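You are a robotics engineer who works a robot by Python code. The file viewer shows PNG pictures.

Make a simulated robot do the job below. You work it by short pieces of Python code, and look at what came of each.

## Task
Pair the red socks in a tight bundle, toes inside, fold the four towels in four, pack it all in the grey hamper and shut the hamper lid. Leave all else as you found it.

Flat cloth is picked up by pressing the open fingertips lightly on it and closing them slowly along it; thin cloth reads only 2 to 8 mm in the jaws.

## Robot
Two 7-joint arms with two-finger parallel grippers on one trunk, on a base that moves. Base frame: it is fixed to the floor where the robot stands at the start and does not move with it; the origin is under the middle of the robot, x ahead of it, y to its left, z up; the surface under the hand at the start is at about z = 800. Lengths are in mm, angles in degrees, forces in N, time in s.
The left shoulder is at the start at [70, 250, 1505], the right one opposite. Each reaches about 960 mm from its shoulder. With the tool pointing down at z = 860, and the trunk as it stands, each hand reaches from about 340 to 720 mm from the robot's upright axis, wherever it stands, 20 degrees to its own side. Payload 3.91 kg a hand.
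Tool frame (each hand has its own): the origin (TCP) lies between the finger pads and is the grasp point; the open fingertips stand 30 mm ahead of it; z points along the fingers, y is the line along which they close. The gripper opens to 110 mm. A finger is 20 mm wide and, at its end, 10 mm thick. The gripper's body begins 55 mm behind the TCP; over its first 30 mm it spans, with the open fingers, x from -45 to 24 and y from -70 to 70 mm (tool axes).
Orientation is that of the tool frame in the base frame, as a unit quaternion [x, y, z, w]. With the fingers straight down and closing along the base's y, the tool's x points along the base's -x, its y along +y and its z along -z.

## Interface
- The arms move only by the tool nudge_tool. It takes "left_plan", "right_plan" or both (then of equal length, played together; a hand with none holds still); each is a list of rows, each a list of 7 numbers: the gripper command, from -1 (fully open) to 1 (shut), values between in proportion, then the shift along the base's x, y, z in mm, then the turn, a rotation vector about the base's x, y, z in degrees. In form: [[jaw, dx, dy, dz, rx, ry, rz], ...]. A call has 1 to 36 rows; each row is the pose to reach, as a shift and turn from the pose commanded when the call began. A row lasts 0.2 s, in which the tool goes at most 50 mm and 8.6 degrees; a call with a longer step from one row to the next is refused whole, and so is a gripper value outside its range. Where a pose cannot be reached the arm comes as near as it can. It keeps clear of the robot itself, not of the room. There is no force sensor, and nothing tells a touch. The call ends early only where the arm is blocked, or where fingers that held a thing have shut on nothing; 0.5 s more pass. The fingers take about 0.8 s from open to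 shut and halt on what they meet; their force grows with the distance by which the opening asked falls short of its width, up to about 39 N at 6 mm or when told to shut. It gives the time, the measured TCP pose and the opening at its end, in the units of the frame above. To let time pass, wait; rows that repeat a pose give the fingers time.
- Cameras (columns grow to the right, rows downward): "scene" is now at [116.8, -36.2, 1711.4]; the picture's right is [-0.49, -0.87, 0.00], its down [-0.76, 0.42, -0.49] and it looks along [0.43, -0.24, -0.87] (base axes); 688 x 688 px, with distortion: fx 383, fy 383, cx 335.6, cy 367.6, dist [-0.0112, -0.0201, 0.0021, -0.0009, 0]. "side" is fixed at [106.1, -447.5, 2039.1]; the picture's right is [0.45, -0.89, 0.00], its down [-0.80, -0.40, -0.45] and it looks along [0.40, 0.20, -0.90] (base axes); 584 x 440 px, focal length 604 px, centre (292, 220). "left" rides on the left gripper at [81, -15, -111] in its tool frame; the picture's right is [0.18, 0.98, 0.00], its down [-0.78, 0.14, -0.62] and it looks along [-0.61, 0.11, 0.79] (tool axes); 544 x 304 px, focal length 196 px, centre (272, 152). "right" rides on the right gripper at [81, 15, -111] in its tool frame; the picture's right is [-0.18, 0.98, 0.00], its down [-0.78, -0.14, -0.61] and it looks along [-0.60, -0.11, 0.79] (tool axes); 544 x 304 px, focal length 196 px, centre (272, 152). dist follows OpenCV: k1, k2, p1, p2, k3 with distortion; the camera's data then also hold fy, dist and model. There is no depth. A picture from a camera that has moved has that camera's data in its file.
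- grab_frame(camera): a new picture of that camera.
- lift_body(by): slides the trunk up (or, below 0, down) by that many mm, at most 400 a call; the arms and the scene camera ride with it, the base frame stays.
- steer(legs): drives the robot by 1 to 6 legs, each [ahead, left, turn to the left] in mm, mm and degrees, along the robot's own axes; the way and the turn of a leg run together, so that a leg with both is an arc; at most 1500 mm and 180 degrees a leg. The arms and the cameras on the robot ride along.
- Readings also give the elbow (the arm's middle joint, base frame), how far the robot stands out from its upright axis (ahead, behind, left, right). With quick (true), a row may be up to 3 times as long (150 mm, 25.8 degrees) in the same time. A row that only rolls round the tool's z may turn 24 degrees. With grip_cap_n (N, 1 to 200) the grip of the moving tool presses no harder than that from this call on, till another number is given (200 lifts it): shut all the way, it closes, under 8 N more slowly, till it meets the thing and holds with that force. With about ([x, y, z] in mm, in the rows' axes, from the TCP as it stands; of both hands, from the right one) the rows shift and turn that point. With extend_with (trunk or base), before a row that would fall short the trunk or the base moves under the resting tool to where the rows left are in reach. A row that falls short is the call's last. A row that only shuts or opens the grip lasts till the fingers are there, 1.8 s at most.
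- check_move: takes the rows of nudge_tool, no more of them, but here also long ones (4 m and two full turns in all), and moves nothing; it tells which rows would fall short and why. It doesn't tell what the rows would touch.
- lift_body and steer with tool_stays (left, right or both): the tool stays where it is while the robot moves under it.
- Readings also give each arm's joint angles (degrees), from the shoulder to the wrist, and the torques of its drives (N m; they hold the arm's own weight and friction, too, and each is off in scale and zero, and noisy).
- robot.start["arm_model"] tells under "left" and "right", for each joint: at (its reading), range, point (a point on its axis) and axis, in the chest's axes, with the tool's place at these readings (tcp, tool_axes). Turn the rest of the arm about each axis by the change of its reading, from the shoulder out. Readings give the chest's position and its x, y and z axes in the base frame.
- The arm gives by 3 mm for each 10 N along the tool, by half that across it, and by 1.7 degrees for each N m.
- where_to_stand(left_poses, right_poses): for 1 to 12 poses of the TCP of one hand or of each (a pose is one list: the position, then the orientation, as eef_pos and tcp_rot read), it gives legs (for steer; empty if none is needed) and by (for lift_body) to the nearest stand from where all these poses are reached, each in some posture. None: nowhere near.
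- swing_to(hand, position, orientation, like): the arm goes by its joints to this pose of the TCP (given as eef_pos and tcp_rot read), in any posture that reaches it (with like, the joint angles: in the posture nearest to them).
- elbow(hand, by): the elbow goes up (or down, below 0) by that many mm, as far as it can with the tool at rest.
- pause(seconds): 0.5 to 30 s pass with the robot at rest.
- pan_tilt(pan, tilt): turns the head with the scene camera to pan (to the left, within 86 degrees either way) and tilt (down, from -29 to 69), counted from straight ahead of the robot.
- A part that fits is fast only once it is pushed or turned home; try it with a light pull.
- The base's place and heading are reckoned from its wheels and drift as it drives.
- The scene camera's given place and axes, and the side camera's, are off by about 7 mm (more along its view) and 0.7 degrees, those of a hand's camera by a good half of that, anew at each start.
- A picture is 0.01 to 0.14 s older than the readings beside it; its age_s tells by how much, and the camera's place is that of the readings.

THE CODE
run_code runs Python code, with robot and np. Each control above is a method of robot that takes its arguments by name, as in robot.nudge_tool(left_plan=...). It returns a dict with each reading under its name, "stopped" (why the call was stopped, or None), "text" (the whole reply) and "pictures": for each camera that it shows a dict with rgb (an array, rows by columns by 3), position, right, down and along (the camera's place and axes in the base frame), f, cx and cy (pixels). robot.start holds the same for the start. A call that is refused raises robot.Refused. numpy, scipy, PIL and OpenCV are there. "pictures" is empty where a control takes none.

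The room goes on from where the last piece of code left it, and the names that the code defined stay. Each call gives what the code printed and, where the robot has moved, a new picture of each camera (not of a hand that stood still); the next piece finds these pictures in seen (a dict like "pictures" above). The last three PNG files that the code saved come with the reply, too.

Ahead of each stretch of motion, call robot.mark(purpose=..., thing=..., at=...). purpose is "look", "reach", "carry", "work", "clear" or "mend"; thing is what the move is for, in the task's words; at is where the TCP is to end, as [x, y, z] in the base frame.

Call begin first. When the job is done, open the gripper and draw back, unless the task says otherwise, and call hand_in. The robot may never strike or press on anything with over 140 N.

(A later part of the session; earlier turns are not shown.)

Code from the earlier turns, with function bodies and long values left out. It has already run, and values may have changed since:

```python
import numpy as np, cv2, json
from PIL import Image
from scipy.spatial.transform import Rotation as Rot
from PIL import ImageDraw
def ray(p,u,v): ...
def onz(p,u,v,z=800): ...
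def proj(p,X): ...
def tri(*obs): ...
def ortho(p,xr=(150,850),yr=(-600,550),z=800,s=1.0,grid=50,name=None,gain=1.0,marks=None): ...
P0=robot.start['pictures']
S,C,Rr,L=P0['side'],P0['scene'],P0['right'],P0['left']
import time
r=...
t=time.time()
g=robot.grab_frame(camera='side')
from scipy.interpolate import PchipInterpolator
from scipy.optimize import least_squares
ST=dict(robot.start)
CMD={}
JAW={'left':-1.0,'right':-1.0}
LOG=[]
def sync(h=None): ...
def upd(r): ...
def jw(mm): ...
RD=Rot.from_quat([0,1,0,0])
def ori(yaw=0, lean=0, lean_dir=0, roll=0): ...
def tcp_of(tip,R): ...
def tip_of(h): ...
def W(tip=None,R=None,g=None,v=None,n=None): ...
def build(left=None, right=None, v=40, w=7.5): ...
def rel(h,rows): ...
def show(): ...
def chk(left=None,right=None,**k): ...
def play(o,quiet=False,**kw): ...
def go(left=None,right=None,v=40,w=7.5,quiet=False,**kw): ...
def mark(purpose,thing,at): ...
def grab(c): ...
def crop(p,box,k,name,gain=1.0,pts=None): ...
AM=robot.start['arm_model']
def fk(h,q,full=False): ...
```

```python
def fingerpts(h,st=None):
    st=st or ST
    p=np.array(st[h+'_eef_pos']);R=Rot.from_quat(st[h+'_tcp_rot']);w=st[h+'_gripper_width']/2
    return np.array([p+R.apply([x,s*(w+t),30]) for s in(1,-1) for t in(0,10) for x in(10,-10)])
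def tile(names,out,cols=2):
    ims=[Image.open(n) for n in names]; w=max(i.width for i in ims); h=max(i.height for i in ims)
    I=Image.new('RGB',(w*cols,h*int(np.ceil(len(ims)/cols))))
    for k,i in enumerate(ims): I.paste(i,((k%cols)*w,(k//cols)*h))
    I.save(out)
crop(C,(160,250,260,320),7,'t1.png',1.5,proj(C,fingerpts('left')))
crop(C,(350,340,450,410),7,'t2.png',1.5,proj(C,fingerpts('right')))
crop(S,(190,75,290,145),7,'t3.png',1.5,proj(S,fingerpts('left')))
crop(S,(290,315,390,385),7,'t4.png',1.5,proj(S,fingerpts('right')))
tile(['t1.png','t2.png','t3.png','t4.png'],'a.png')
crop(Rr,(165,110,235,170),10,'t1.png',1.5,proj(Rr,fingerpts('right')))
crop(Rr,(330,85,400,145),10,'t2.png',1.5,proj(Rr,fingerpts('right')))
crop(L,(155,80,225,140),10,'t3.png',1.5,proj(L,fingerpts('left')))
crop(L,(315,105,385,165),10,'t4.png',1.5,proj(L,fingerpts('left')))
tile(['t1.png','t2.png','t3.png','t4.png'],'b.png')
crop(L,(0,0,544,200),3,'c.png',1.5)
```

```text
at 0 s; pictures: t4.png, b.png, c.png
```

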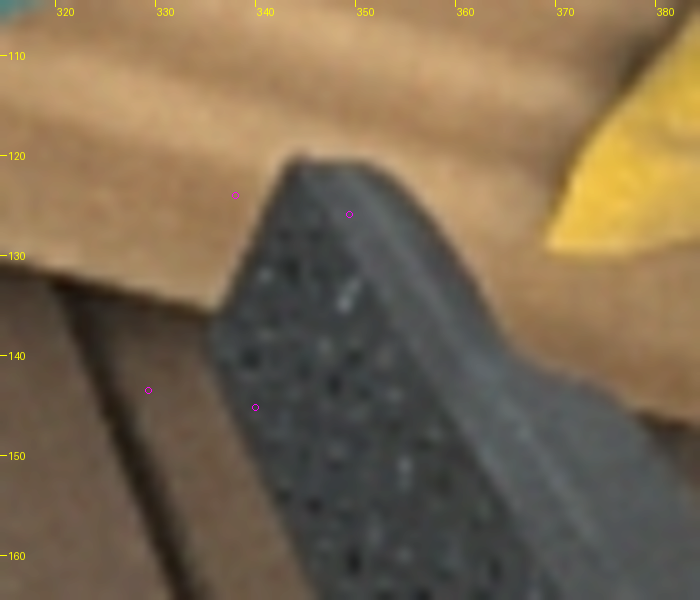

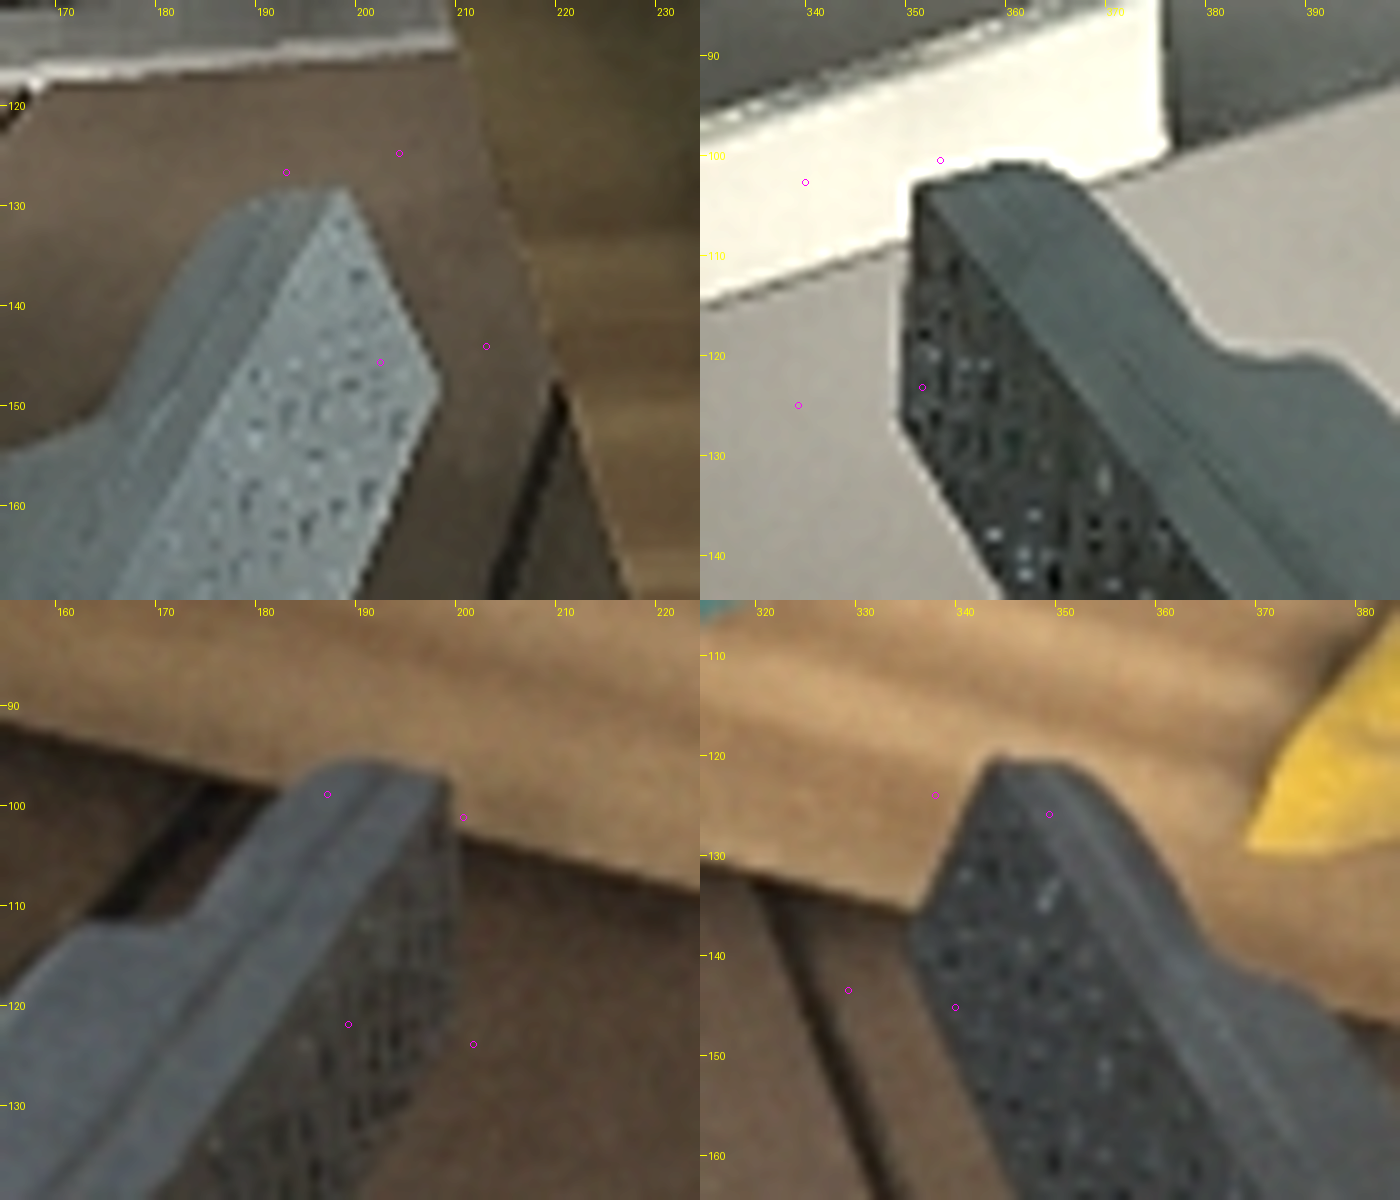

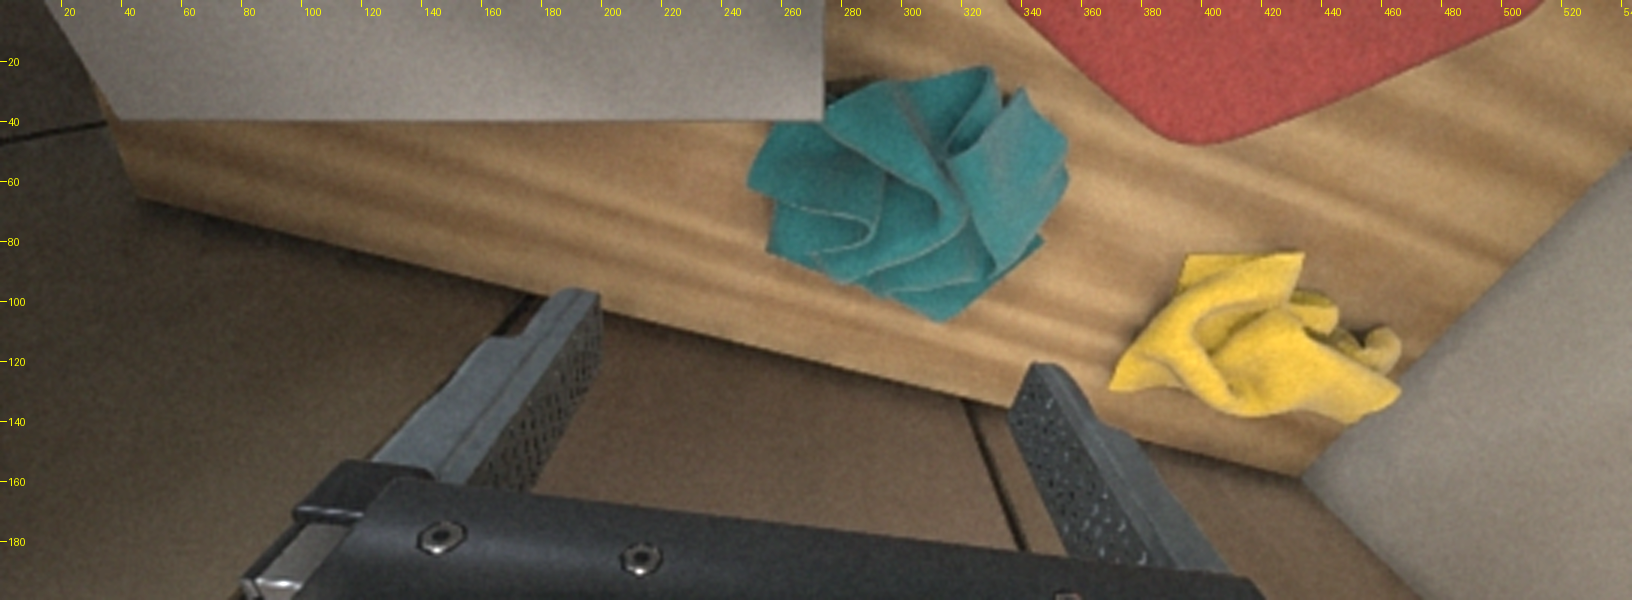

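View /workdir/runs/start0/a.png

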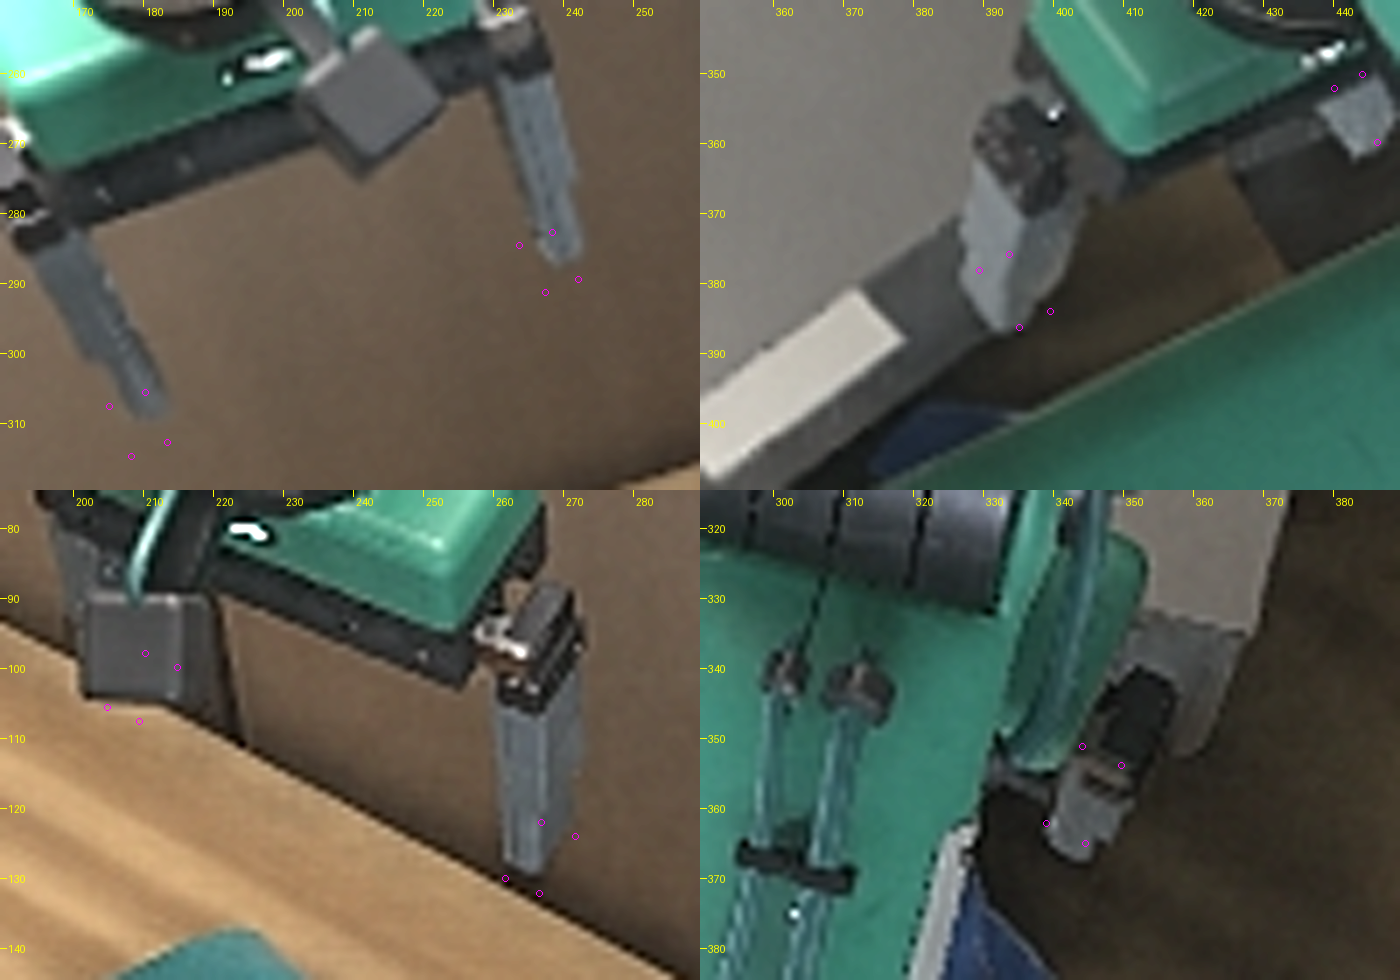

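```python
def cropI(p,box,k,gain=1.0,pts=None,st=None):
    x0,y0,x1,y1=[int(b) for b in box]
    pad=cv2.copyMakeBorder(p['rgb'],200,200,200,200,cv2.BORDER_CONSTANT)
    im=cv2.resize(pad[y0+200:y1+200,x0+200:x1+200],None,fx=k,fy=k,interpolation=cv2.INTER_CUBIC)
    I=Image.fromarray(np.clip(im*float(gain),0,255).astype(np.uint8)); D=ImageDraw.Draw(I)
    st=st or (5 if k>=10 else 10 if k>=5 else 20)
    for u in range((x0//st+1)*st,x1,st): D.line([((u-x0+.5)*k,0),((u-x0+.5)*k,6)],fill='yellow'); D.text(((u-x0+.5)*k+2,6),str(u),fill='yellow')
    for v in range((y0//st+1)*st,y1,st): D.line([(0,(v-y0+.5)*k),(6,(v-y0+.5)*k)],fill='yellow'); D.text((8,(v-y0+.5)*k-5),str(v),fill='yellow')
    for q in (pts if pts is not None else []):
        u,v=(q[0]-x0+.5)*k,(q[1]-y0+.5)*k; D.ellipse([u-3,v-3,u+3,v+3],outline='magenta')
    return I
def tile(ims,out,cols=2):
    w=max(i.width for i in ims); h=max(i.height for i in ims)
    I=Image.new('RGB',(w*cols,h*int(np.ceil(len(ims)/cols))))
    for k,i in enumerate(ims): I.paste(i,((k%cols)*w,(k//cols)*h))
    I.save(out)
FR={'S0':('side',S,0),'C0':('scene',C,0),'R0':('right',Rr,0),'L0':('left',L,0)}
OBS={'FL':{'S0':(196.6,285),'C0':(297.2,434),'R0':(489,64.3)},
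'BL':{'S0':(238,178),'C0':(237,355.3),'L0':(273.7,39.7)},
'BR':{'S0':(396.7,219),'C0':(347.6,288.3),'L0':(38.5,39.4)},
'FR':{'S0':(368.5,334.3),'R0':(235.6,145)},
'tabL':{'S0':(256.2,317),'C0':(351.7,408),'R0':(374.7,83.3)},
'tabR':{'C0':(379,388.3),'R0':(313.3,103.3)},
'tBR':{'S0':(468,241.5),'C0':(373.3,280.5),'L0':(45,65)},
'tBL':{'S0':(103,50),'C0':(16.5,395),'L0':(433.5,159)},
'cuffA':{'S0':(199.6,229),'C0':(237,420)},
'cuffB':{'S0':(171.6,249.2),'C0':(236.6,450)},
'toeB':{'S0':(36.2,201),'C0':(96.3,534.3)},
'toeA':{'S0':(36.4,184),'C0':(81.3,524)},
'y1':{'S0':(172,101.5),'C0':(116.3,373.8),'L0':(369.2,129.2)},
'y2':{'S0':(143.5,137.2),'C0':(124.7,414),'L0':(394.7,84.3)},
'y3':{'S0':(109.5,130.5),'C0':(92.6,432.6),'L0':(434,83.7)},
'hFLb':{'S0':(208.5,310),'R0':(415.5,44.3)},
'hFRb':{'S0':(361,352.5),'R0':(247.5,104.3)},
}
def sheet(OBS,keys=None,out='a.png',pred=None):
    ims=[]
    for k,o in OBS.items():
        for f,(u,v) in o.items():
            if keys and f not in keys: continue
            I=cropI(FR[f][1],(round(u)-10,round(v)-10,round(u)+10,round(v)+10),10,1.6,[(u,v)]); ImageDraw.Draw(I).text((60,185),k+' '+f,fill='cyan'); ims.append(I)
    tile(ims,out,7)
sheet(OBS)
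```

```text
at 0 s; pictures: a.png
```

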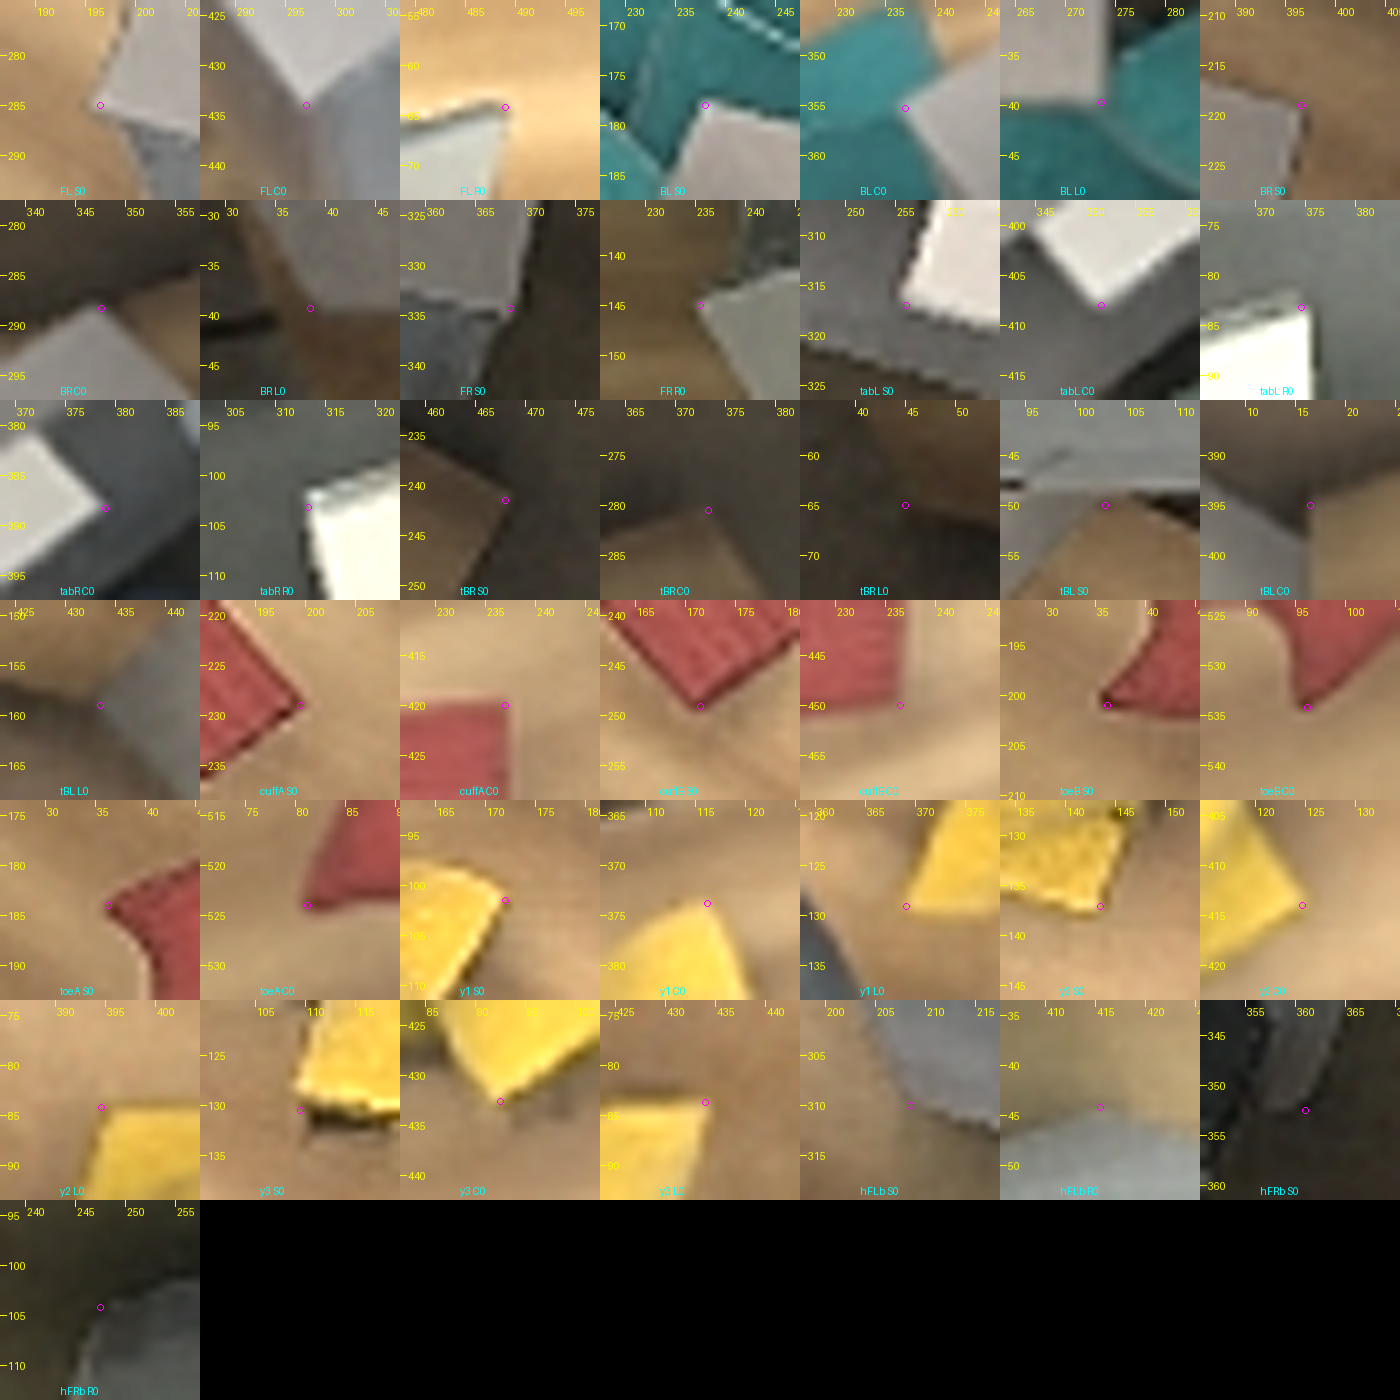

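```python
OBS['FL']['S0']=(196.0,285); OBS['BL']['C0']=(236.3,355.2); OBS['y3']['S0']=(108.8,128.7); OBS['tBL']['S0']=(103,49.3); OBS['tBL']['C0']=(16.7,395.3); OBS['tabL']['R0']=(375.2,83.8);OBS['tabR']['R0']=(313.3,103.5)
OBS['hFLb']['S0']=(209,310.3)
COR={c:np.zeros(6) for c in('side','scene','left','right')}
def corr(cam,p,c=None,base=None):
    c=COR[cam] if c is None else c
    A=np.array([p['right'],p['down'],p['along']]).T
    A=Rot.from_matrix(A).as_matrix()
    q=dict(p); pos=np.array(p['position'])+A@c[:3]; A2=A@Rot.from_rotvec(np.radians(c[3:])).as_matrix()
    if base is not None:
        Rb=Rot.from_rotvec(np.radians(base[3:])).as_matrix(); pos=Rb@(pos-PIV)+PIV+base[:3]; A2=Rb@A2
    q['position']=pos; q['right'],q['down'],q['along']=A2.T; q['cx']=p['cx']-.5; q['cy']=p['cy']-.5
    return q
PIV=np.array([450.,0,850])
def toolpt(st,h,v): return np.array(st[h+'_eef_pos'])+Rot.from_quat(st[h+'_tcp_rot']).apply(v)
s0=robot.start
# known points: frame, state, hand, tool vector, pixel, sigma
KN=[('C0',s0,'left',(0,59,29),(179.5,306),1.5),('C0',s0,'left',(0,-59,29),(238.8,284.3),1.5),('C0',s0,'right',(0,59,29),(393,381),2.5),('C0',s0,'right',(0,-59,29),(442.5,357.5),2),
('S0',s0,'left',(0,-59,29),(265.7,125.5),1.5),('S0',s0,'right',(0,-59,29),(343.8,361),2.5)]
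for f,h,px in(('R0','right',[(198.7,128.3),(208.7,148),(350.8,102.8),(349.2,127)]),('L0','left',[(199.3,97.3),(200.5,120.5),(344,119.8),(335.3,138)])):
    for v,q in zip([(10,-55,30),(-10,-55,30),(10,55,30),(-10,55,30)],px): KN.append((f,s0,h,v,q,1.5))
PLANE={'tBR':0,'tBL':0,'cuffA':4,'cuffB':4,'toeA':4,'toeB':4,'hFLb':0,'hFRb':0}
def BA(verbose=True,zt_prior=(800,8)):
    cams=list(COR); keys=list(OBS); stands=sorted({v[2] for v in FR.values()}-{0})
    X0=[tri(*[(corr(FR[f][0],FR[f][1]),u,v) for f,(u,v) in OBS[k].items()])[0] for k in keys]
    x0=np.r_[np.concatenate([COR[c] for c in cams]),800,0,0,np.zeros(6*len(stands)),np.concatenate(X0)]
    def unpack(x):
        c={k:x[6*i:6*i+6] for i,k in enumerate(cams)}; b={s:x[27+6*i:33+6*i] for i,s in enumerate(stands)}; b[0]=np.zeros(6)
        return c,x[24],x[25:27],b,dict(zip(keys,x[27+6*len(stands):].reshape(-1,3)))
    def res(x):
        c,zt,ex,b,X=unpack(x); r=[]
        Q={f:corr(cam,p,c[cam],None if cam=='side' else b[s]) for f,(cam,p,s) in FR.items()}
        for k in keys:
            for f,uv in OBS[k].items(): r+=list((proj(Q[f],X[k])-uv)/0.6)
            if k in PLANE: r.append((X[k][2]-zt-PLANE[k])/1.5)
        for f,st,h,v,uv,sg in KN:
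            v=np.array(v,float)
            if st[h+'_gripper_width']>109: v[1]+=np.sign(v[1])*ex[0]
            v[2]+=ex[1]; Pw=toolpt(st,h,v); bb=b[st.get('stand',0)]; Pw=Rot.from_rotvec(np.radians(bb[3:])).apply(Pw-PIV)+PIV+bb[:3]
            r+=list((proj(Q[f],Pw)-uv)/sg)
        for k in cams:
            s=1 if k in('side','scene') else .7
            r+=list(c[k]/np.array([5,5,10,.5,.5,.5])/s)
        for s in stands: r+=list(b[s]/np.array([15,15,2,.15,.15,1]))
        r+=[(zt-zt_prior[0])/zt_prior[1],ex[0]/2,ex[1]/2]
        z=[X[k][2] for k in('FL','BL','BR','FR')]; r+=list((z-np.mean(z))/1.0)
        return np.array(r)
    o=least_squares(res,x0,loss='soft_l1',f_scale=2); c,zt,ex,b,X=unpack(o.x)
    for k in cams: COR[k]=c[k].copy()
    if verbose:
        with np.printoptions(precision=2): print(c,zt,ex,b,'rms',np.sqrt(np.mean(o.fun**2)),'max',np.abs(o.fun).max())
        for k in keys: print(k,X[k])
    return X,b,zt
LM,BS,ZT=BA()
print(np.linalg.norm(LM['FL']-LM['FR']),np.linalg.norm(LM['BL']-LM['BR']),np.linalg.norm(LM['FL']-LM['BL']),np.linalg.norm(LM['FR']-LM['BR']),np.linalg.norm(LM['tabL']-LM['tabR']))
```

```text
{'side': array([-0.84, -1.73, 14.21, -0.01,  0.  ,  0.19]), 'scene': array([ 2.14, -0.43, -7.04, -0.  , -0.  , -1.12]), 'left': array([-2.59,  3.06,  3.06,  0.05,  0.02,  0.31]), 'right': array([-0.27, -3.93, 13.4 , -0.08, -0.53, -0.16])} 802.3265865124165 [ 1.25 -0.85] {0: array([0., 0., 0., 0., 0., 0.])} rms 0.5844762720247878 max 2.24421246269305
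FL [ 387.3 -102.   946.9]
BL [629.7 -58.6 946.9]
BR [ 686.8 -388.9  947.1]
FR [ 446.8 -432.7  947.5]
tabL [ 385.2 -232.7  948.5]
tabR [ 399.1 -310.1  947.2]
tBR [ 784.6 -544.1  802.1]
tBL [884.5 498.9 802.5]
cuffA [542.5   4.  806.2]
cuffB [471.3  33.5 806.3]
toeB [436.2 375.4 806.2]
toeA [473.  401.5 806.5]
y1 [814.2 242.1 812.8]
y2 [694.3 251.9 802.8]
y3 [672.7 330.8 817.1]
hFLb [ 388.8 -107.6  803. ]
hFRb [ 448.6 -430.5  801.8]
336.07695783718646 335.25785441091153 246.2516829801217 243.97637718196262 78.67200839673637
at 0 s; pictures: none, as the robot has not moved
```

```python
mark('reach','red socks',[590,80,1030])
t=time.time()
r=upd(robot.steer(legs=[[-75,55,8]])); print(r['text'],time.time()-t)
r=upd(robot.lift_body(by=-130)); print(r['stopped'])
r=upd(robot.pan_tilt(pan=3,tilt=58)); print(r['text'],time.time()-t); sync()
```

```text
time: 1.8
left_eef_pos: [582.2, 84.6, 1158.1]
left_tcp_rot: [-0.067, 0.998, 0.003, -0.001]
left_gripper_width: 110.0
left_joint angles: [73.0, 2.9, -86.0, 62.2, 73.4, -85.1, 59.2]
left_joint torques: [28.21, -2.17, 6.55, 2.33, 0.04, -0.19, -0.14]
left_elbow: [335.0, 360.1, 1389.0]
right_eef_pos: [321.1, -254.2, 1096.7]
right_tcp_rot: [-0.069, 0.998, 0.003, 0.002]
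right_gripper_width: 110.0
right_joint angles: [-12.0, 23.8, 6.3, 128.8, 27.6, -115.2, 11.3]
right_joint torques: [4.95, 8.03, 2.36, 8.24, 0.11, -0.03, 0.08]
right_elbow: [-9.1, -358.1, 1144.0]
trunk travel left (down, up): [-940.0, 0.0]
robot x, y, heading: [-77.2, 52.2, 7.5]
stands out: [720.0, 290.0, 320.0, 490.0]
chest position: [-75.2, 49.0, 1504.6]
chest axes: [[0.9904, 0.1383, -0.0029], [-0.1383, 0.9904, 0.001], [0.003, -0.0006, 1.0]]
head pan, tilt: [-29.1, 60.4] 0.6394319534301758
None
time: 5.3
left_eef_pos: [582.3, 83.9, 1028.4]
left_tcp_rot: [-0.068, 0.998, 0.003, -0.001]
left_gripper_width: 110.0
left_joint angles: [73.1, 2.9, -86.2, 62.3, 73.5, -85.1, 59.4]
left_joint torques: [28.32, -1.48, 6.57, 1.95, -0.04, -0.29, -0.01]
left_elbow: [335.0, 360.1, 1260.1]
right_eef_pos: [321.1, -254.5, 966.7]
right_tcp_rot: [-0.069, 0.998, 0.003, 0.002]
right_gripper_width: 110.0
right_joint angles: [-12.0, 23.9, 6.2, 128.9, 27.6, -115.2, 11.4]
right_joint torques: [4.52, 7.69, 2.64, 8.32, 0.05, 0.08, 0.1]
right_elbow: [-9.1, -359.0, 1014.1]
trunk travel left (down, up): [-810.0, 130.0]
robot x, y, heading: [-76.9, 51.9, 7.5]
stands out: [720.0, 290.0, 320.0, 490.0]
chest position: [-74.7, 48.5, 1374.6]
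chest axes: [[0.9904, 0.1381, -0.0032], [-0.1381, 0.9904, 0.0012], [0.0033, -0.0007, 1.0]]
head pan, tilt: [3.0, 58.0] 1.8802742958068848
at 5 s; pictures: scene, right, left, side
```

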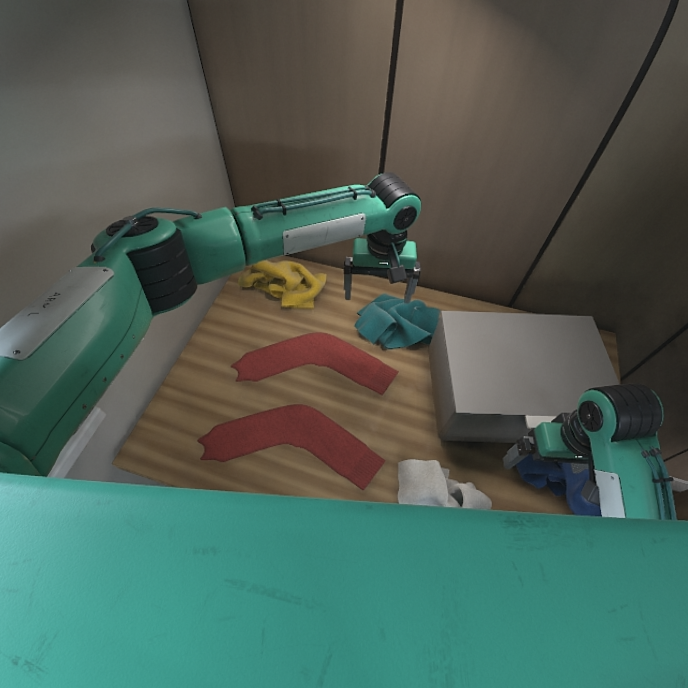

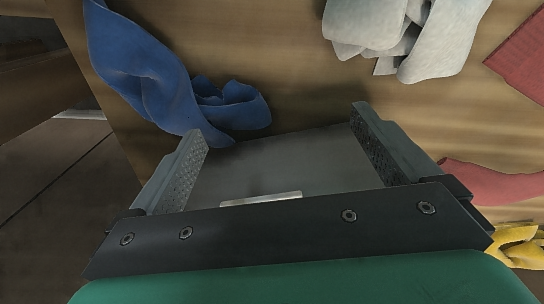

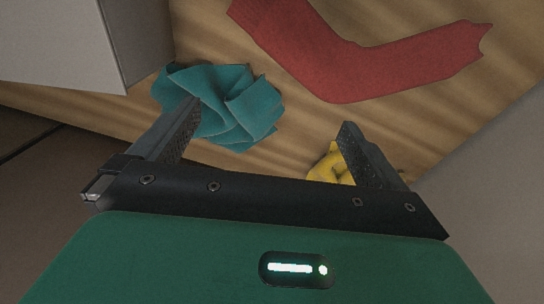

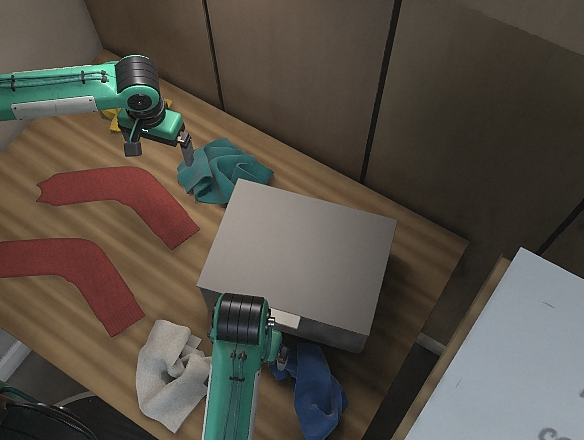

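```python
s1=dict(ST); s1['stand']=1
P1={k:dict(v) for k,v in seen.items()}
FR.update({'C1':('scene',P1['scene'],1),'R1':('right',P1['right'],1),'L1':('left',P1['left'],1),'S1':('side',P1['side'],0)})
NEW={}
vis={'C1':['FL','BL','BR','tBR','cuffA','cuffB','toeA','toeB','y1','y2','y3','hFLb'],'L1':['BL','cuffA','cuffB','toeA','toeB'],'R1':['cuffB','hFLb'],'S1':['tabR']}
for f,ks in vis.items():
    for k in ks: NEW.setdefault(k,{})[f]=tuple(proj(corr(FR[f][0],FR[f][1]),LM[k]))
for k,uv in dict(BcuffA=(143.5,316),BcuffB=(112.5,336)).items():
    X=onz(corr('side',P1['side']),*uv,806); NEW[k]={'S1':uv,'C1':tuple(proj(corr('scene',P1['scene']),X))}
    if k=='BcuffA': NEW[k]['R1']=tuple(proj(corr('right',P1['right']),X))
sheet(NEW)
for k,o in NEW.items(): print(k,{f:np.round(v,1).tolist() for f,v in o.items()})
tile([cropI(P1['scene'],(335,255,435,315),7,1.5,proj(corr('scene',P1['scene']),fingerpts('left'))),cropI(P1['scene'],(490,430,590,490),7,1.5,proj(corr('scene',P1['scene']),fingerpts('right'))),
cropI(P1['side'],(120,120,220,180),7,1.5,proj(corr('side',P1['side']),fingerpts('left'))),cropI(P1['side'],(200,320,300,380),7,1.5,proj(corr('side',P1['side']),fingerpts('right')))],'b.png')
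```

```text
FL {'C1': [459.0, 413.2]}
BL {'C1': [443.1, 310.7], 'L1': [123.4, 96.5]}
BR {'C1': [594.5, 316.5]}
tBR {'C1': [617.5, 333.6]}
cuffA {'C1': [400.3, 371.9], 'L1': [224.5, 12.0]}
cuffB {'C1': [384.0, 395.4], 'L1': [258.9, -48.1], 'R1': [444.5, 156.8]}
toeA {'C1': [232.5, 366.3], 'L1': [484.4, 55.2]}
toeB {'C1': [237.7, 381.3], 'L1': [494.9, 22.6]}
y1 {'C1': [327.7, 274.8]}
y2 {'C1': [314.5, 308.4]}
y3 {'C1': [283.2, 306.1]}
hFLb {'C1': [442.9, 441.3], 'R1': [373.6, 115.7]}
tabR {'S1': [297.2, 327.9]}
BcuffA {'S1': [143.5, 316.0], 'C1': [386.4, 462.5], 'R1': [485.5, 60.1]}
BcuffB {'S1': [112.5, 336.0], 'C1': [365.3, 489.9]}
at 5 s; pictures: a.png, b.png
```

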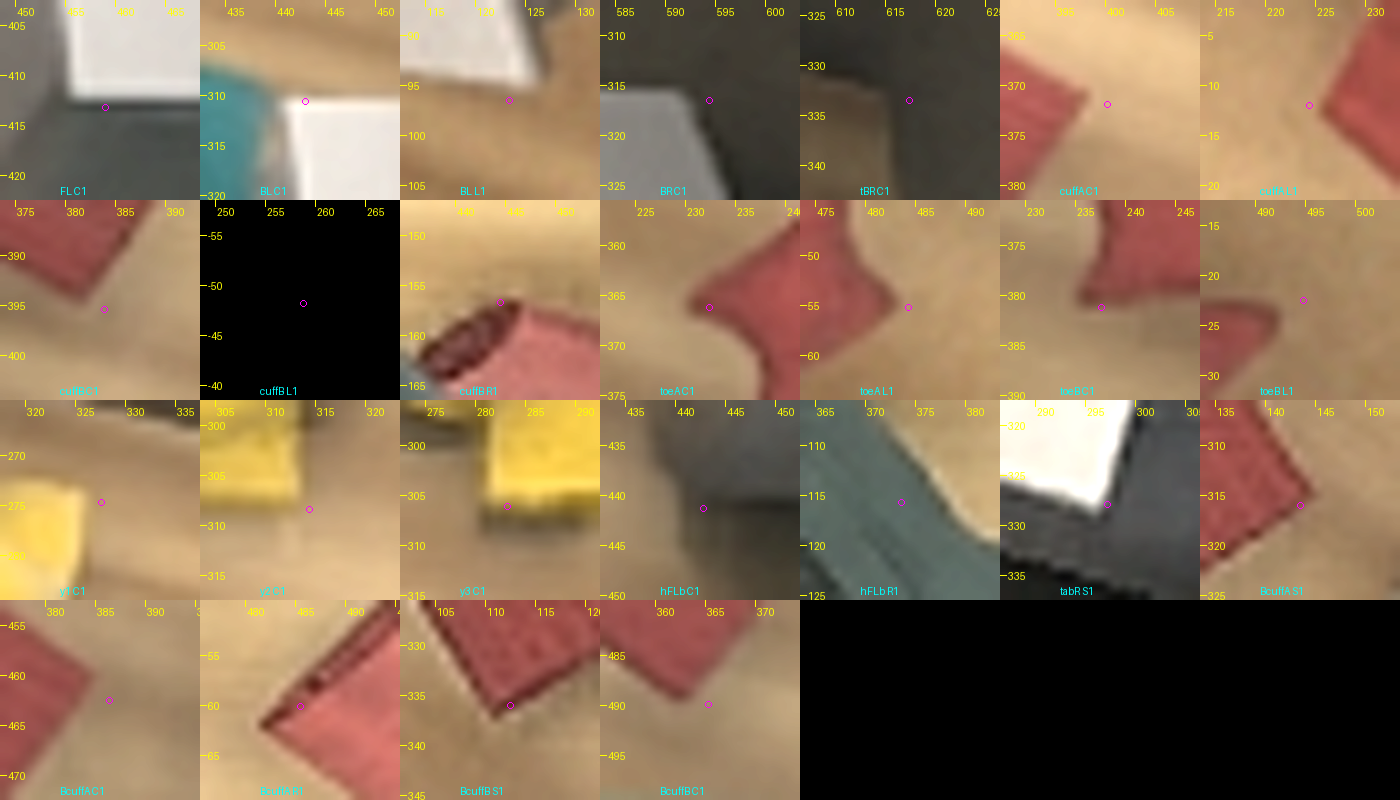

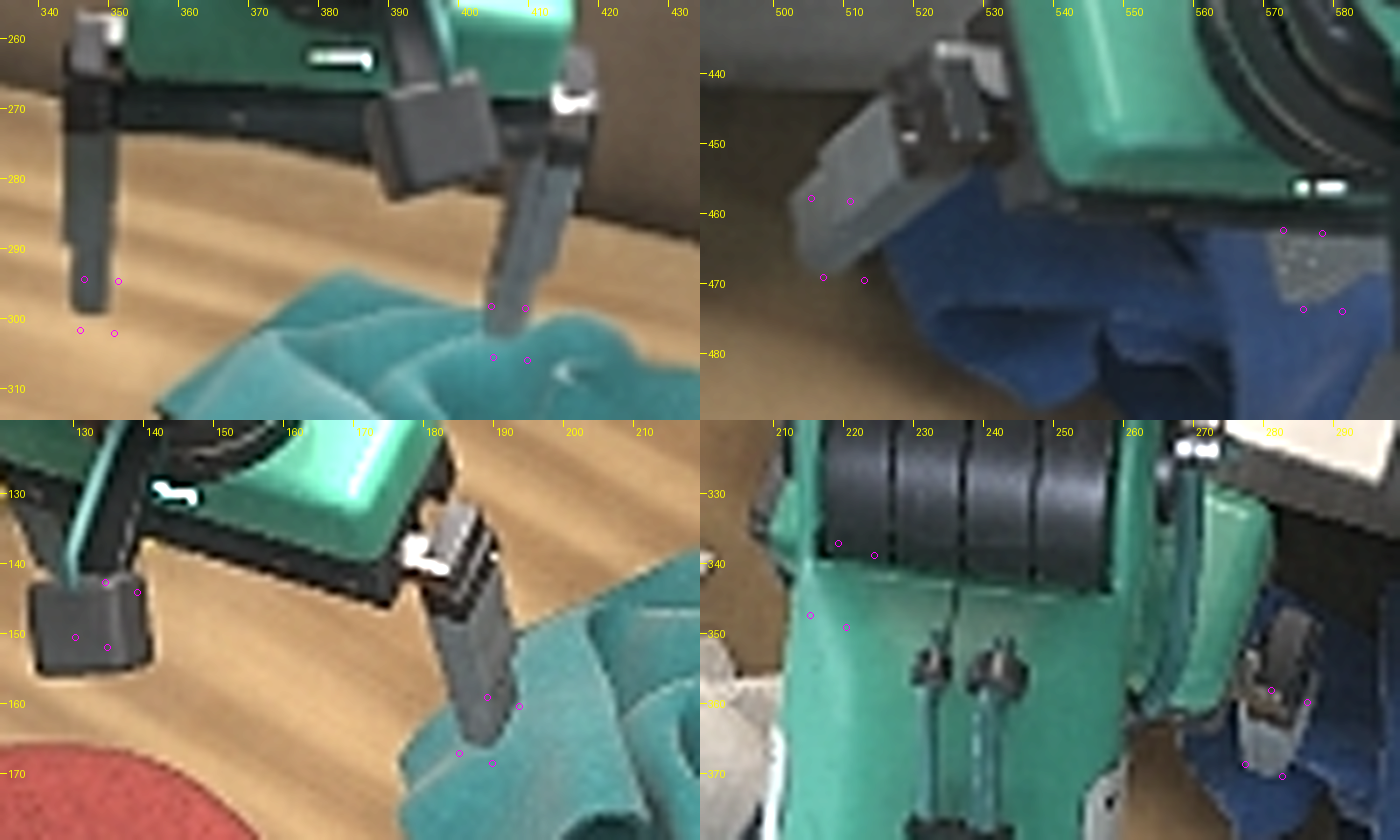

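```python
add={'FL':{'C1':(455.6,412.4)},'BL':{'C1':(440.5,310.3),'L1':(126,95)},'BR':{'C1':(591.7,315.5)},'tBR':{'C1':(615.2,332.7)},'cuffA':{'C1':(398.3,371),'L1':(225.7,12.4)},'cuffB':{'C1':(382,394.8)},
'toeA':{'C1':(230,366),'L1':(483.5,55)},'toeB':{'C1':(235,380.8),'L1':(492.8,23.5)},'y1':{'C1':(326,273.5)},'y2':{'C1':(313.5,307.3)},'y3':{'C1':(281,305.3)},'hFLb':{'C1':(440.5,440.3)},'tabR':{'S1':(296.7,328.7)},
'BcuffA':{'S1':(145,315),'C1':(384.8,460),'R1':(481.3,62)},'BcuffB':{'S1':(111,337.3),'C1':(363,489.7)}}
for k,o in add.items(): OBS.setdefault(k,{}).update(o)
PLANE.update(BcuffA=4,BcuffB=4)
KN+=[('C1',s1,'left',(7,59,29),(347.3,299),1.2),('C1',s1,'left',(7,-59,29),(406.8,302.4),1.2),('C1',s1,'right',(7,59,29),(507.5,468),2),('C1',s1,'right',(7,-59,29),(576.5,472.7),2),('S1',s1,'left',(7,-59,29),(187.7,165.7),1.2),('S1',s1,'right',(7,-59,29),(279,369.5),1.5)]
LM,BS,ZT=BA()
BCUR=BS[1]
def toTold(X,b=None):
    b=BCUR if b is None else b
    return Rot.from_rotvec(np.radians(b[3:])).inv().apply(np.array(X)-PIV-b[:3])+PIV
def cam(c,p=None):
    p=grab(c) if p is None else p
    q=corr(c,p)
    if c=='side':
        Ri=Rot.from_rotvec(np.radians(BCUR[3:])).inv(); q['position']=toTold(q['position'])
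        for k in('right','down','along'): q[k]=Ri.apply(q[k])
    return q
def orthoI(p,xr,yr,z=805,s=2,grid=50,gain=1.3,marks=None):
    im=ortho(p,xr,yr,z,s,gain=gain); I=Image.fromarray(im); D=ImageDraw.Draw(I,'RGBA')
    for x in range(int(np.ceil(xr[0]/grid))*grid,int(xr[1]),grid):
        r=(xr[1]-x)*s; D.line([(0,r),(I.width,r)],fill=(255,255,255,40)); D.text((2,r-10),str(x),fill=(255,255,0,255))
    for y in range(int(np.ceil(yr[0]/grid))*grid,int(yr[1]),grid):
        c=(yr[1]-y)*s; D.line([(c,0),(c,I.height)],fill=(255,255,255,40)); D.text((c+2,2),str(y),fill=(255,255,0,255))
    for m in (marks if marks is not None else []):
        r=(xr[1]-m[0])*s;c=(yr[1]-m[1])*s; D.ellipse([c-4,r-4,c+4,r+4],outline=(255,0,255,255),width=2)
    return I
tile([orthoI(cam(c,P1[c]),(190,660),(-40,460),806,1.5) for c in('scene','side','left','right')],'a.png')
cropI(P1['right'],(424,0,544,240),5,1.3).save('b.png')
```

```text
{'side': array([ 3.35, -1.25, 11.5 , -0.02, -0.22,  0.29]), 'scene': array([  4.68,  -2.25, -11.54,  -0.26,  -0.1 ,  -0.96]), 'left': array([-2.78,  4.18,  2.9 ,  0.19,  0.16,  0.51]), 'right': array([-0.27, -3.54, 13.28,  0.21, -0.53, -0.19])} 799.13318826194 [ 1.26 -1.  ] {1: array([-0.44, -0.36,  1.14, -0.02,  0.07, -0.09]), 0: array([0., 0., 0., 0., 0., 0.])} rms 0.6400499764952916 max 1.9279759745040872
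FL [ 386.6 -100.2  944.9]
BL [629.2 -57.7 945. ]
BR [ 686.6 -389.1  945.1]
FR [ 446.5 -433.   945.6]
tabL [ 383.7 -232.6  948.3]
tabR [ 396.3 -310.1  949. ]
tBR [ 784.  -544.6  798.8]
tBL [887.4 504.9 799.7]
cuffA [542.    5.8 803.7]
cuffB [470.8  35.9 803.2]
toeB [436.6 381.9 802.2]
toeA [473.  407.6 803.1]
y1 [814.6 244.5 812.8]
y2 [693.8 253.6 804.1]
y3 [673.3 335.1 815.9]
hFLb [ 387.9 -105.7  799.9]
hFRb [ 447.9 -430.5  798.7]
BcuffA [317.9   7.6 802.3]
BcuffB [247.   43.7 803.6]
at 5 s; pictures: a.png, b.png
```

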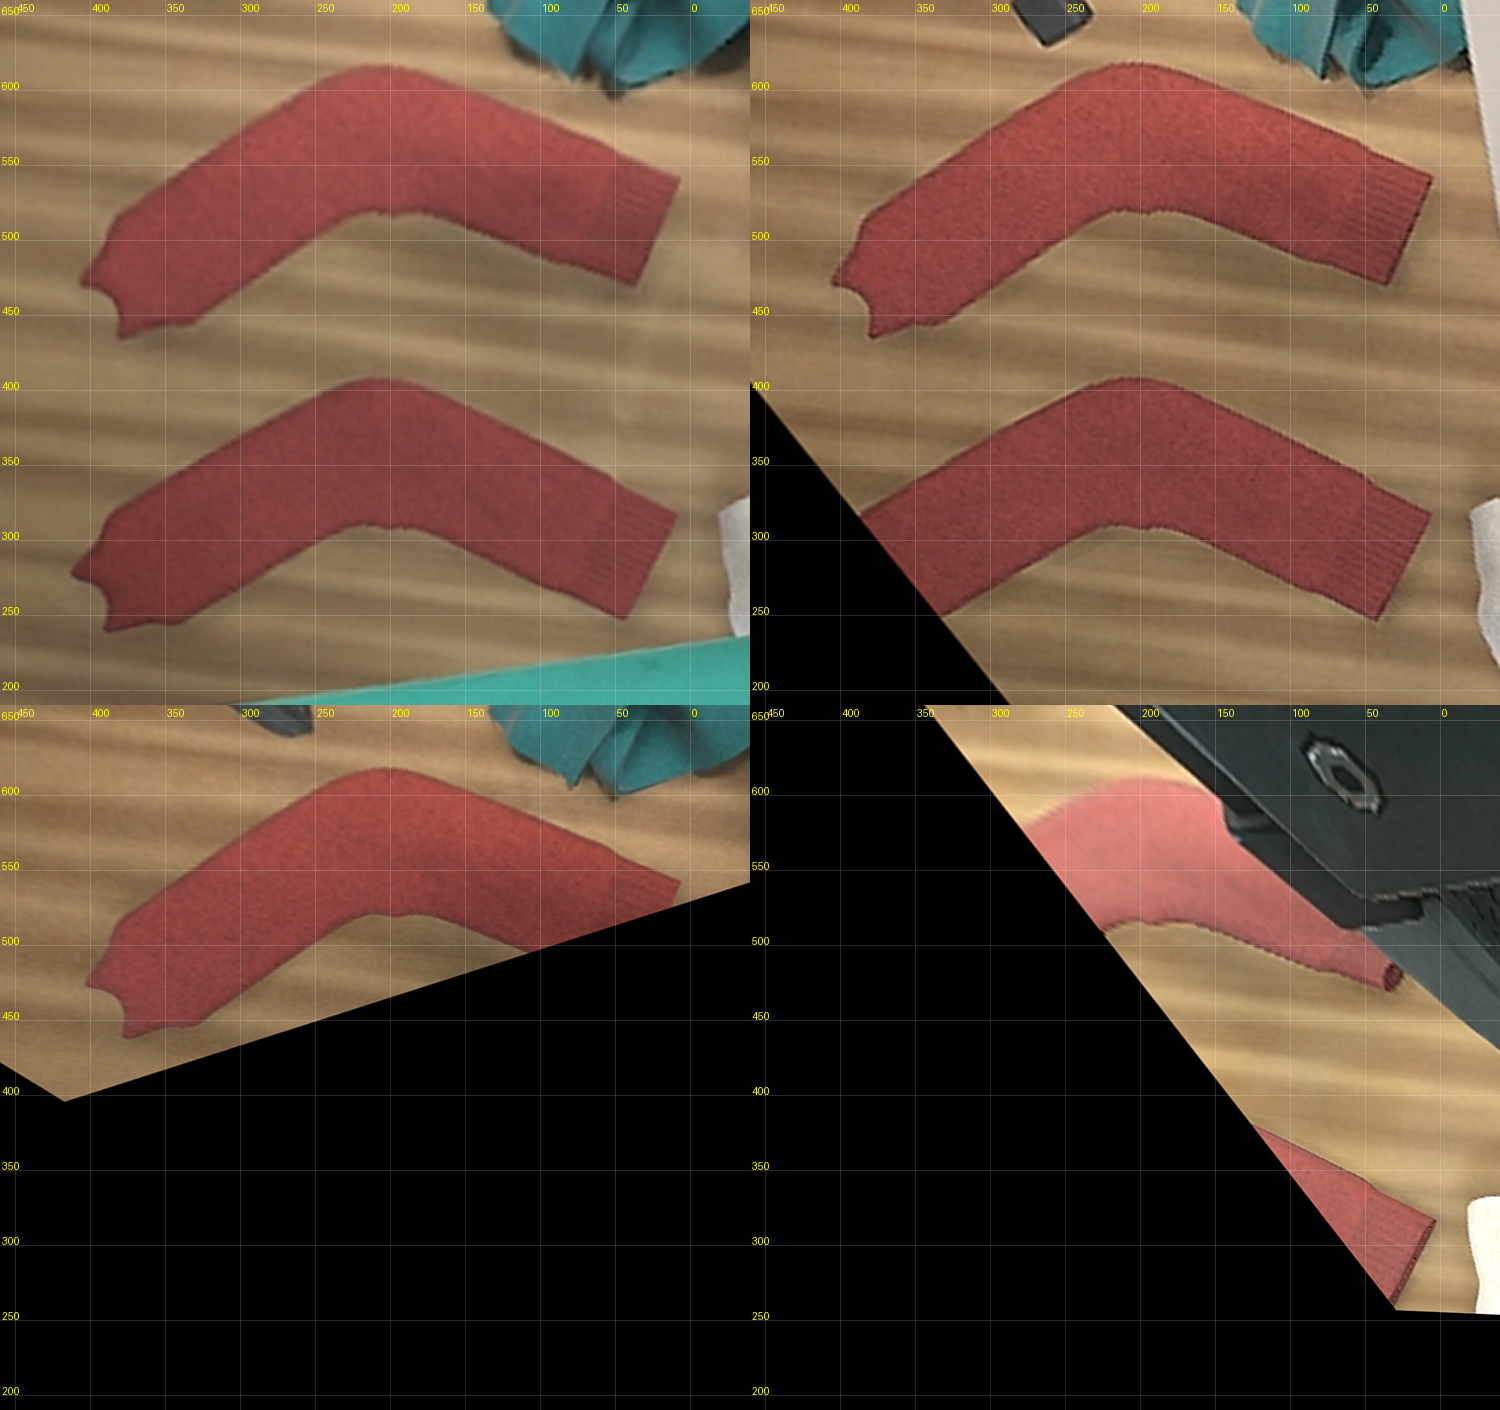

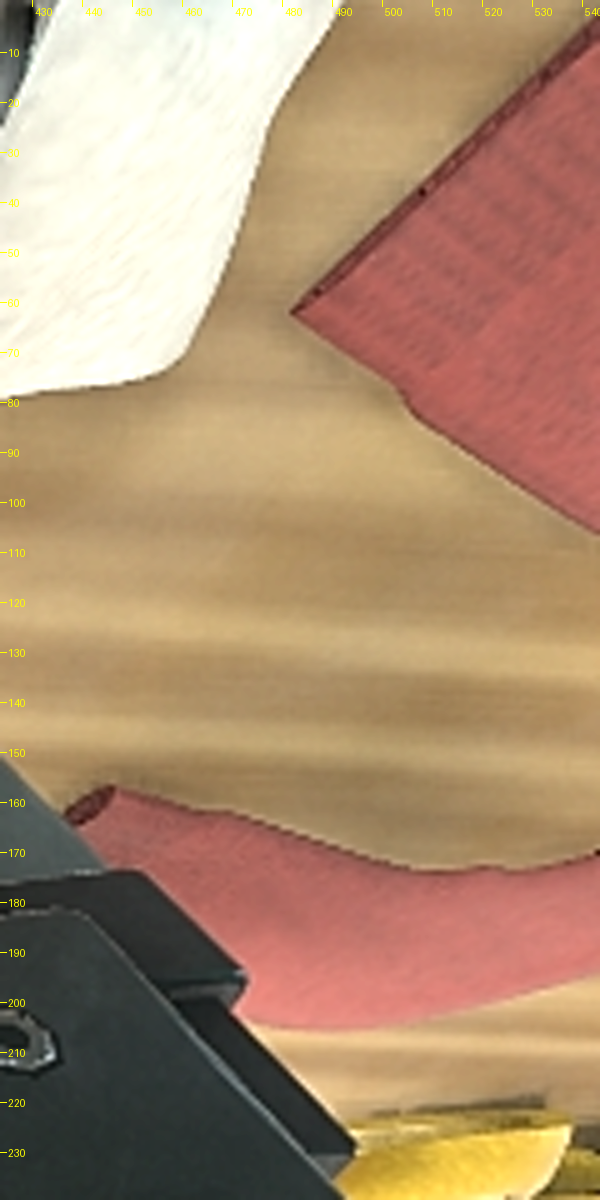

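```python
def chest():
    return np.array(ST['chest position']),np.array(ST['chest axes']).T
def fkb(h,q):
    c,A=chest(); t,R,pts=fk(h,q,True); return c+A@t,A@R,c+pts@A.T
def ik(h,tip,R,q0=None,ey=None,ez=None,wq=0.02):
    q0=np.array(ST[h+'_joint angles'] if q0 is None else q0,float); rg=np.array(AM[h]['range']); p=tcp_of(tip,R)
    def res(q):
        t,A,pts=fkb(h,q); r=list(t-p)+list(np.degrees((Rot.from_matrix(A)*R.inv()).as_rotvec())*5)+list((q-q0)*wq)
        if ey is not None: r.append((pts[3][1]-ey)*0.1)
        if ez is not None: r.append((pts[3][2]-ez)*0.1)
        return r
    o=least_squares(res,np.clip(q0,rg[:,0]+2.1,rg[:,1]-2.1),bounds=(rg[:,0]+2,rg[:,1]-2))
    t,A,pts=fkb(h,o.x); return o.x,np.linalg.norm(o.fun[:6]),pts[3]
for h in('left','right'): print(fkb(h,ST[h+'_joint angles'])[0],ST[h+'_eef_pos'],fkb(h,ST[h+'_joint angles'])[2][[1,3]])
def wally(x): return 505+(887-x)*0.0985
Rl=ori(29); Rg=ori(-26)
for ey in(330,400,450):
    q,e,el=ik('left',[281,360,900],Rl,ey=ey); print(q,e,el)
    qs=np.linspace(ST['left_joint angles'],q,9); print(np.array([np.r_[fkb('left',a)[0],fkb('left',a)[2][3]] for a in qs]))
q,e,el=ik('right',[299,60,900],Rg); print(q,e,el)
print(ik('left',[281,360,900],Rl))
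chk(left=[W([281,360,900],Rl,50),W([281,360,803])],right=[W([299,60,900],Rg,50),W([299,60,803])])
```

```text
[ 578.    84.7 1030.2] [582.3, 83.9, 1028.4] [[ -44.9  306.9 1374.9]
 [ 335.   360.1 1259.8]]
[ 317.4 -253.8  968.6] [321.1, -254.5, 966.7] [[  24.2 -188.3 1374.9]
 [  -9.  -358.6 1013.9]]
[  -4.    14.3   -8.2  120.6   14.8 -113.    36.6] 4.482904999549256 [-65.6 401.2 986.2]
[[ 578.    84.7 1030.2  335.   360.1 1259.8]
 [ 533.2   63.5 1005.2  310.4  367.3 1200.3]
 [ 498.3   58.6  991.4  276.4  373.7 1145.3]
 [ 471.7   71.6  982.1  233.6  379.4 1096.4]
 [ 448.8  103.   972.1  183.3  384.5 1055. ]
 [ 423.6  151.3  959.2  126.5  389.1 1022.4]
 [ 389.9  213.5  944.5   65.   393.4  999.6]
 [ 342.9  285.1  931.8    0.3  397.3  987.4]
 [ 280.9  360.   927.2  -65.6  401.2  986.2]]
[  -3.1   17.3  -10.4  120.6   17.8 -113.    40.1] 1.0424836204003556 [-61.9 421.  991.4]
[[ 578.    84.7 1030.2  335.   360.1 1259.8]
 [ 533.3   67.6 1004.   310.3  369.8 1200.9]
 [ 497.9   65.7  988.5  276.2  378.8 1146.7]
 [ 469.9   80.5  977.6  233.6  387.  1098.5]
 [ 445.4  112.3  966.9  183.5  394.6 1057.8]
 [ 418.8  159.6  954.5  127.2  401.6 1025.9]
 [ 384.7  219.7  941.5   66.4  408.3 1003.8]
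 [ 339.3  288.2  931.4    2.7  414.7  992.1]
 [ 281.   360.   929.3  -61.9  421.   991.4]]
[  -1.9   21.8  -13.9  120.6   22.3 -111.5   45.2] 0.013482575281529885 [ -58.   450.8 1001.4]
[[ 578.    84.7 1030.2  335.   360.1 1259.8]
 [ 533.7   73.5 1001.7  310.   373.8 1201.8]
 [ 497.4   75.9  983.4  275.7  386.6 1148.5]
 [ 467.6   93.3  970.2  232.9  398.7 1101.4]
 [ 440.6  125.7  958.2  182.8  410.  1062. ]
 [ 412.   171.6  946.1  126.9  420.7 1031.5]
 [ 377.5  228.6  935.2   66.9  431.  1010.9]
 [ 334.   292.9  928.4    4.6  441.  1000.8]
 [ 281.   360.   930.   -58.   450.8 1001.4]]
[  12.3   12.2  -47.8  114.7   18.8 -113.    88. ] 0.042210172291544654 [ 130.1 -244.3  992.8]
(array([ 54.2,  57.7, -92.3, 120.6,  55.9, -72.9,  89.6]), np.float64(0.010621999054688159), array([  94.6,  657.1, 1239.7]))
18 rows: every row is in reach
at 5 s; pictures: scene, side
```

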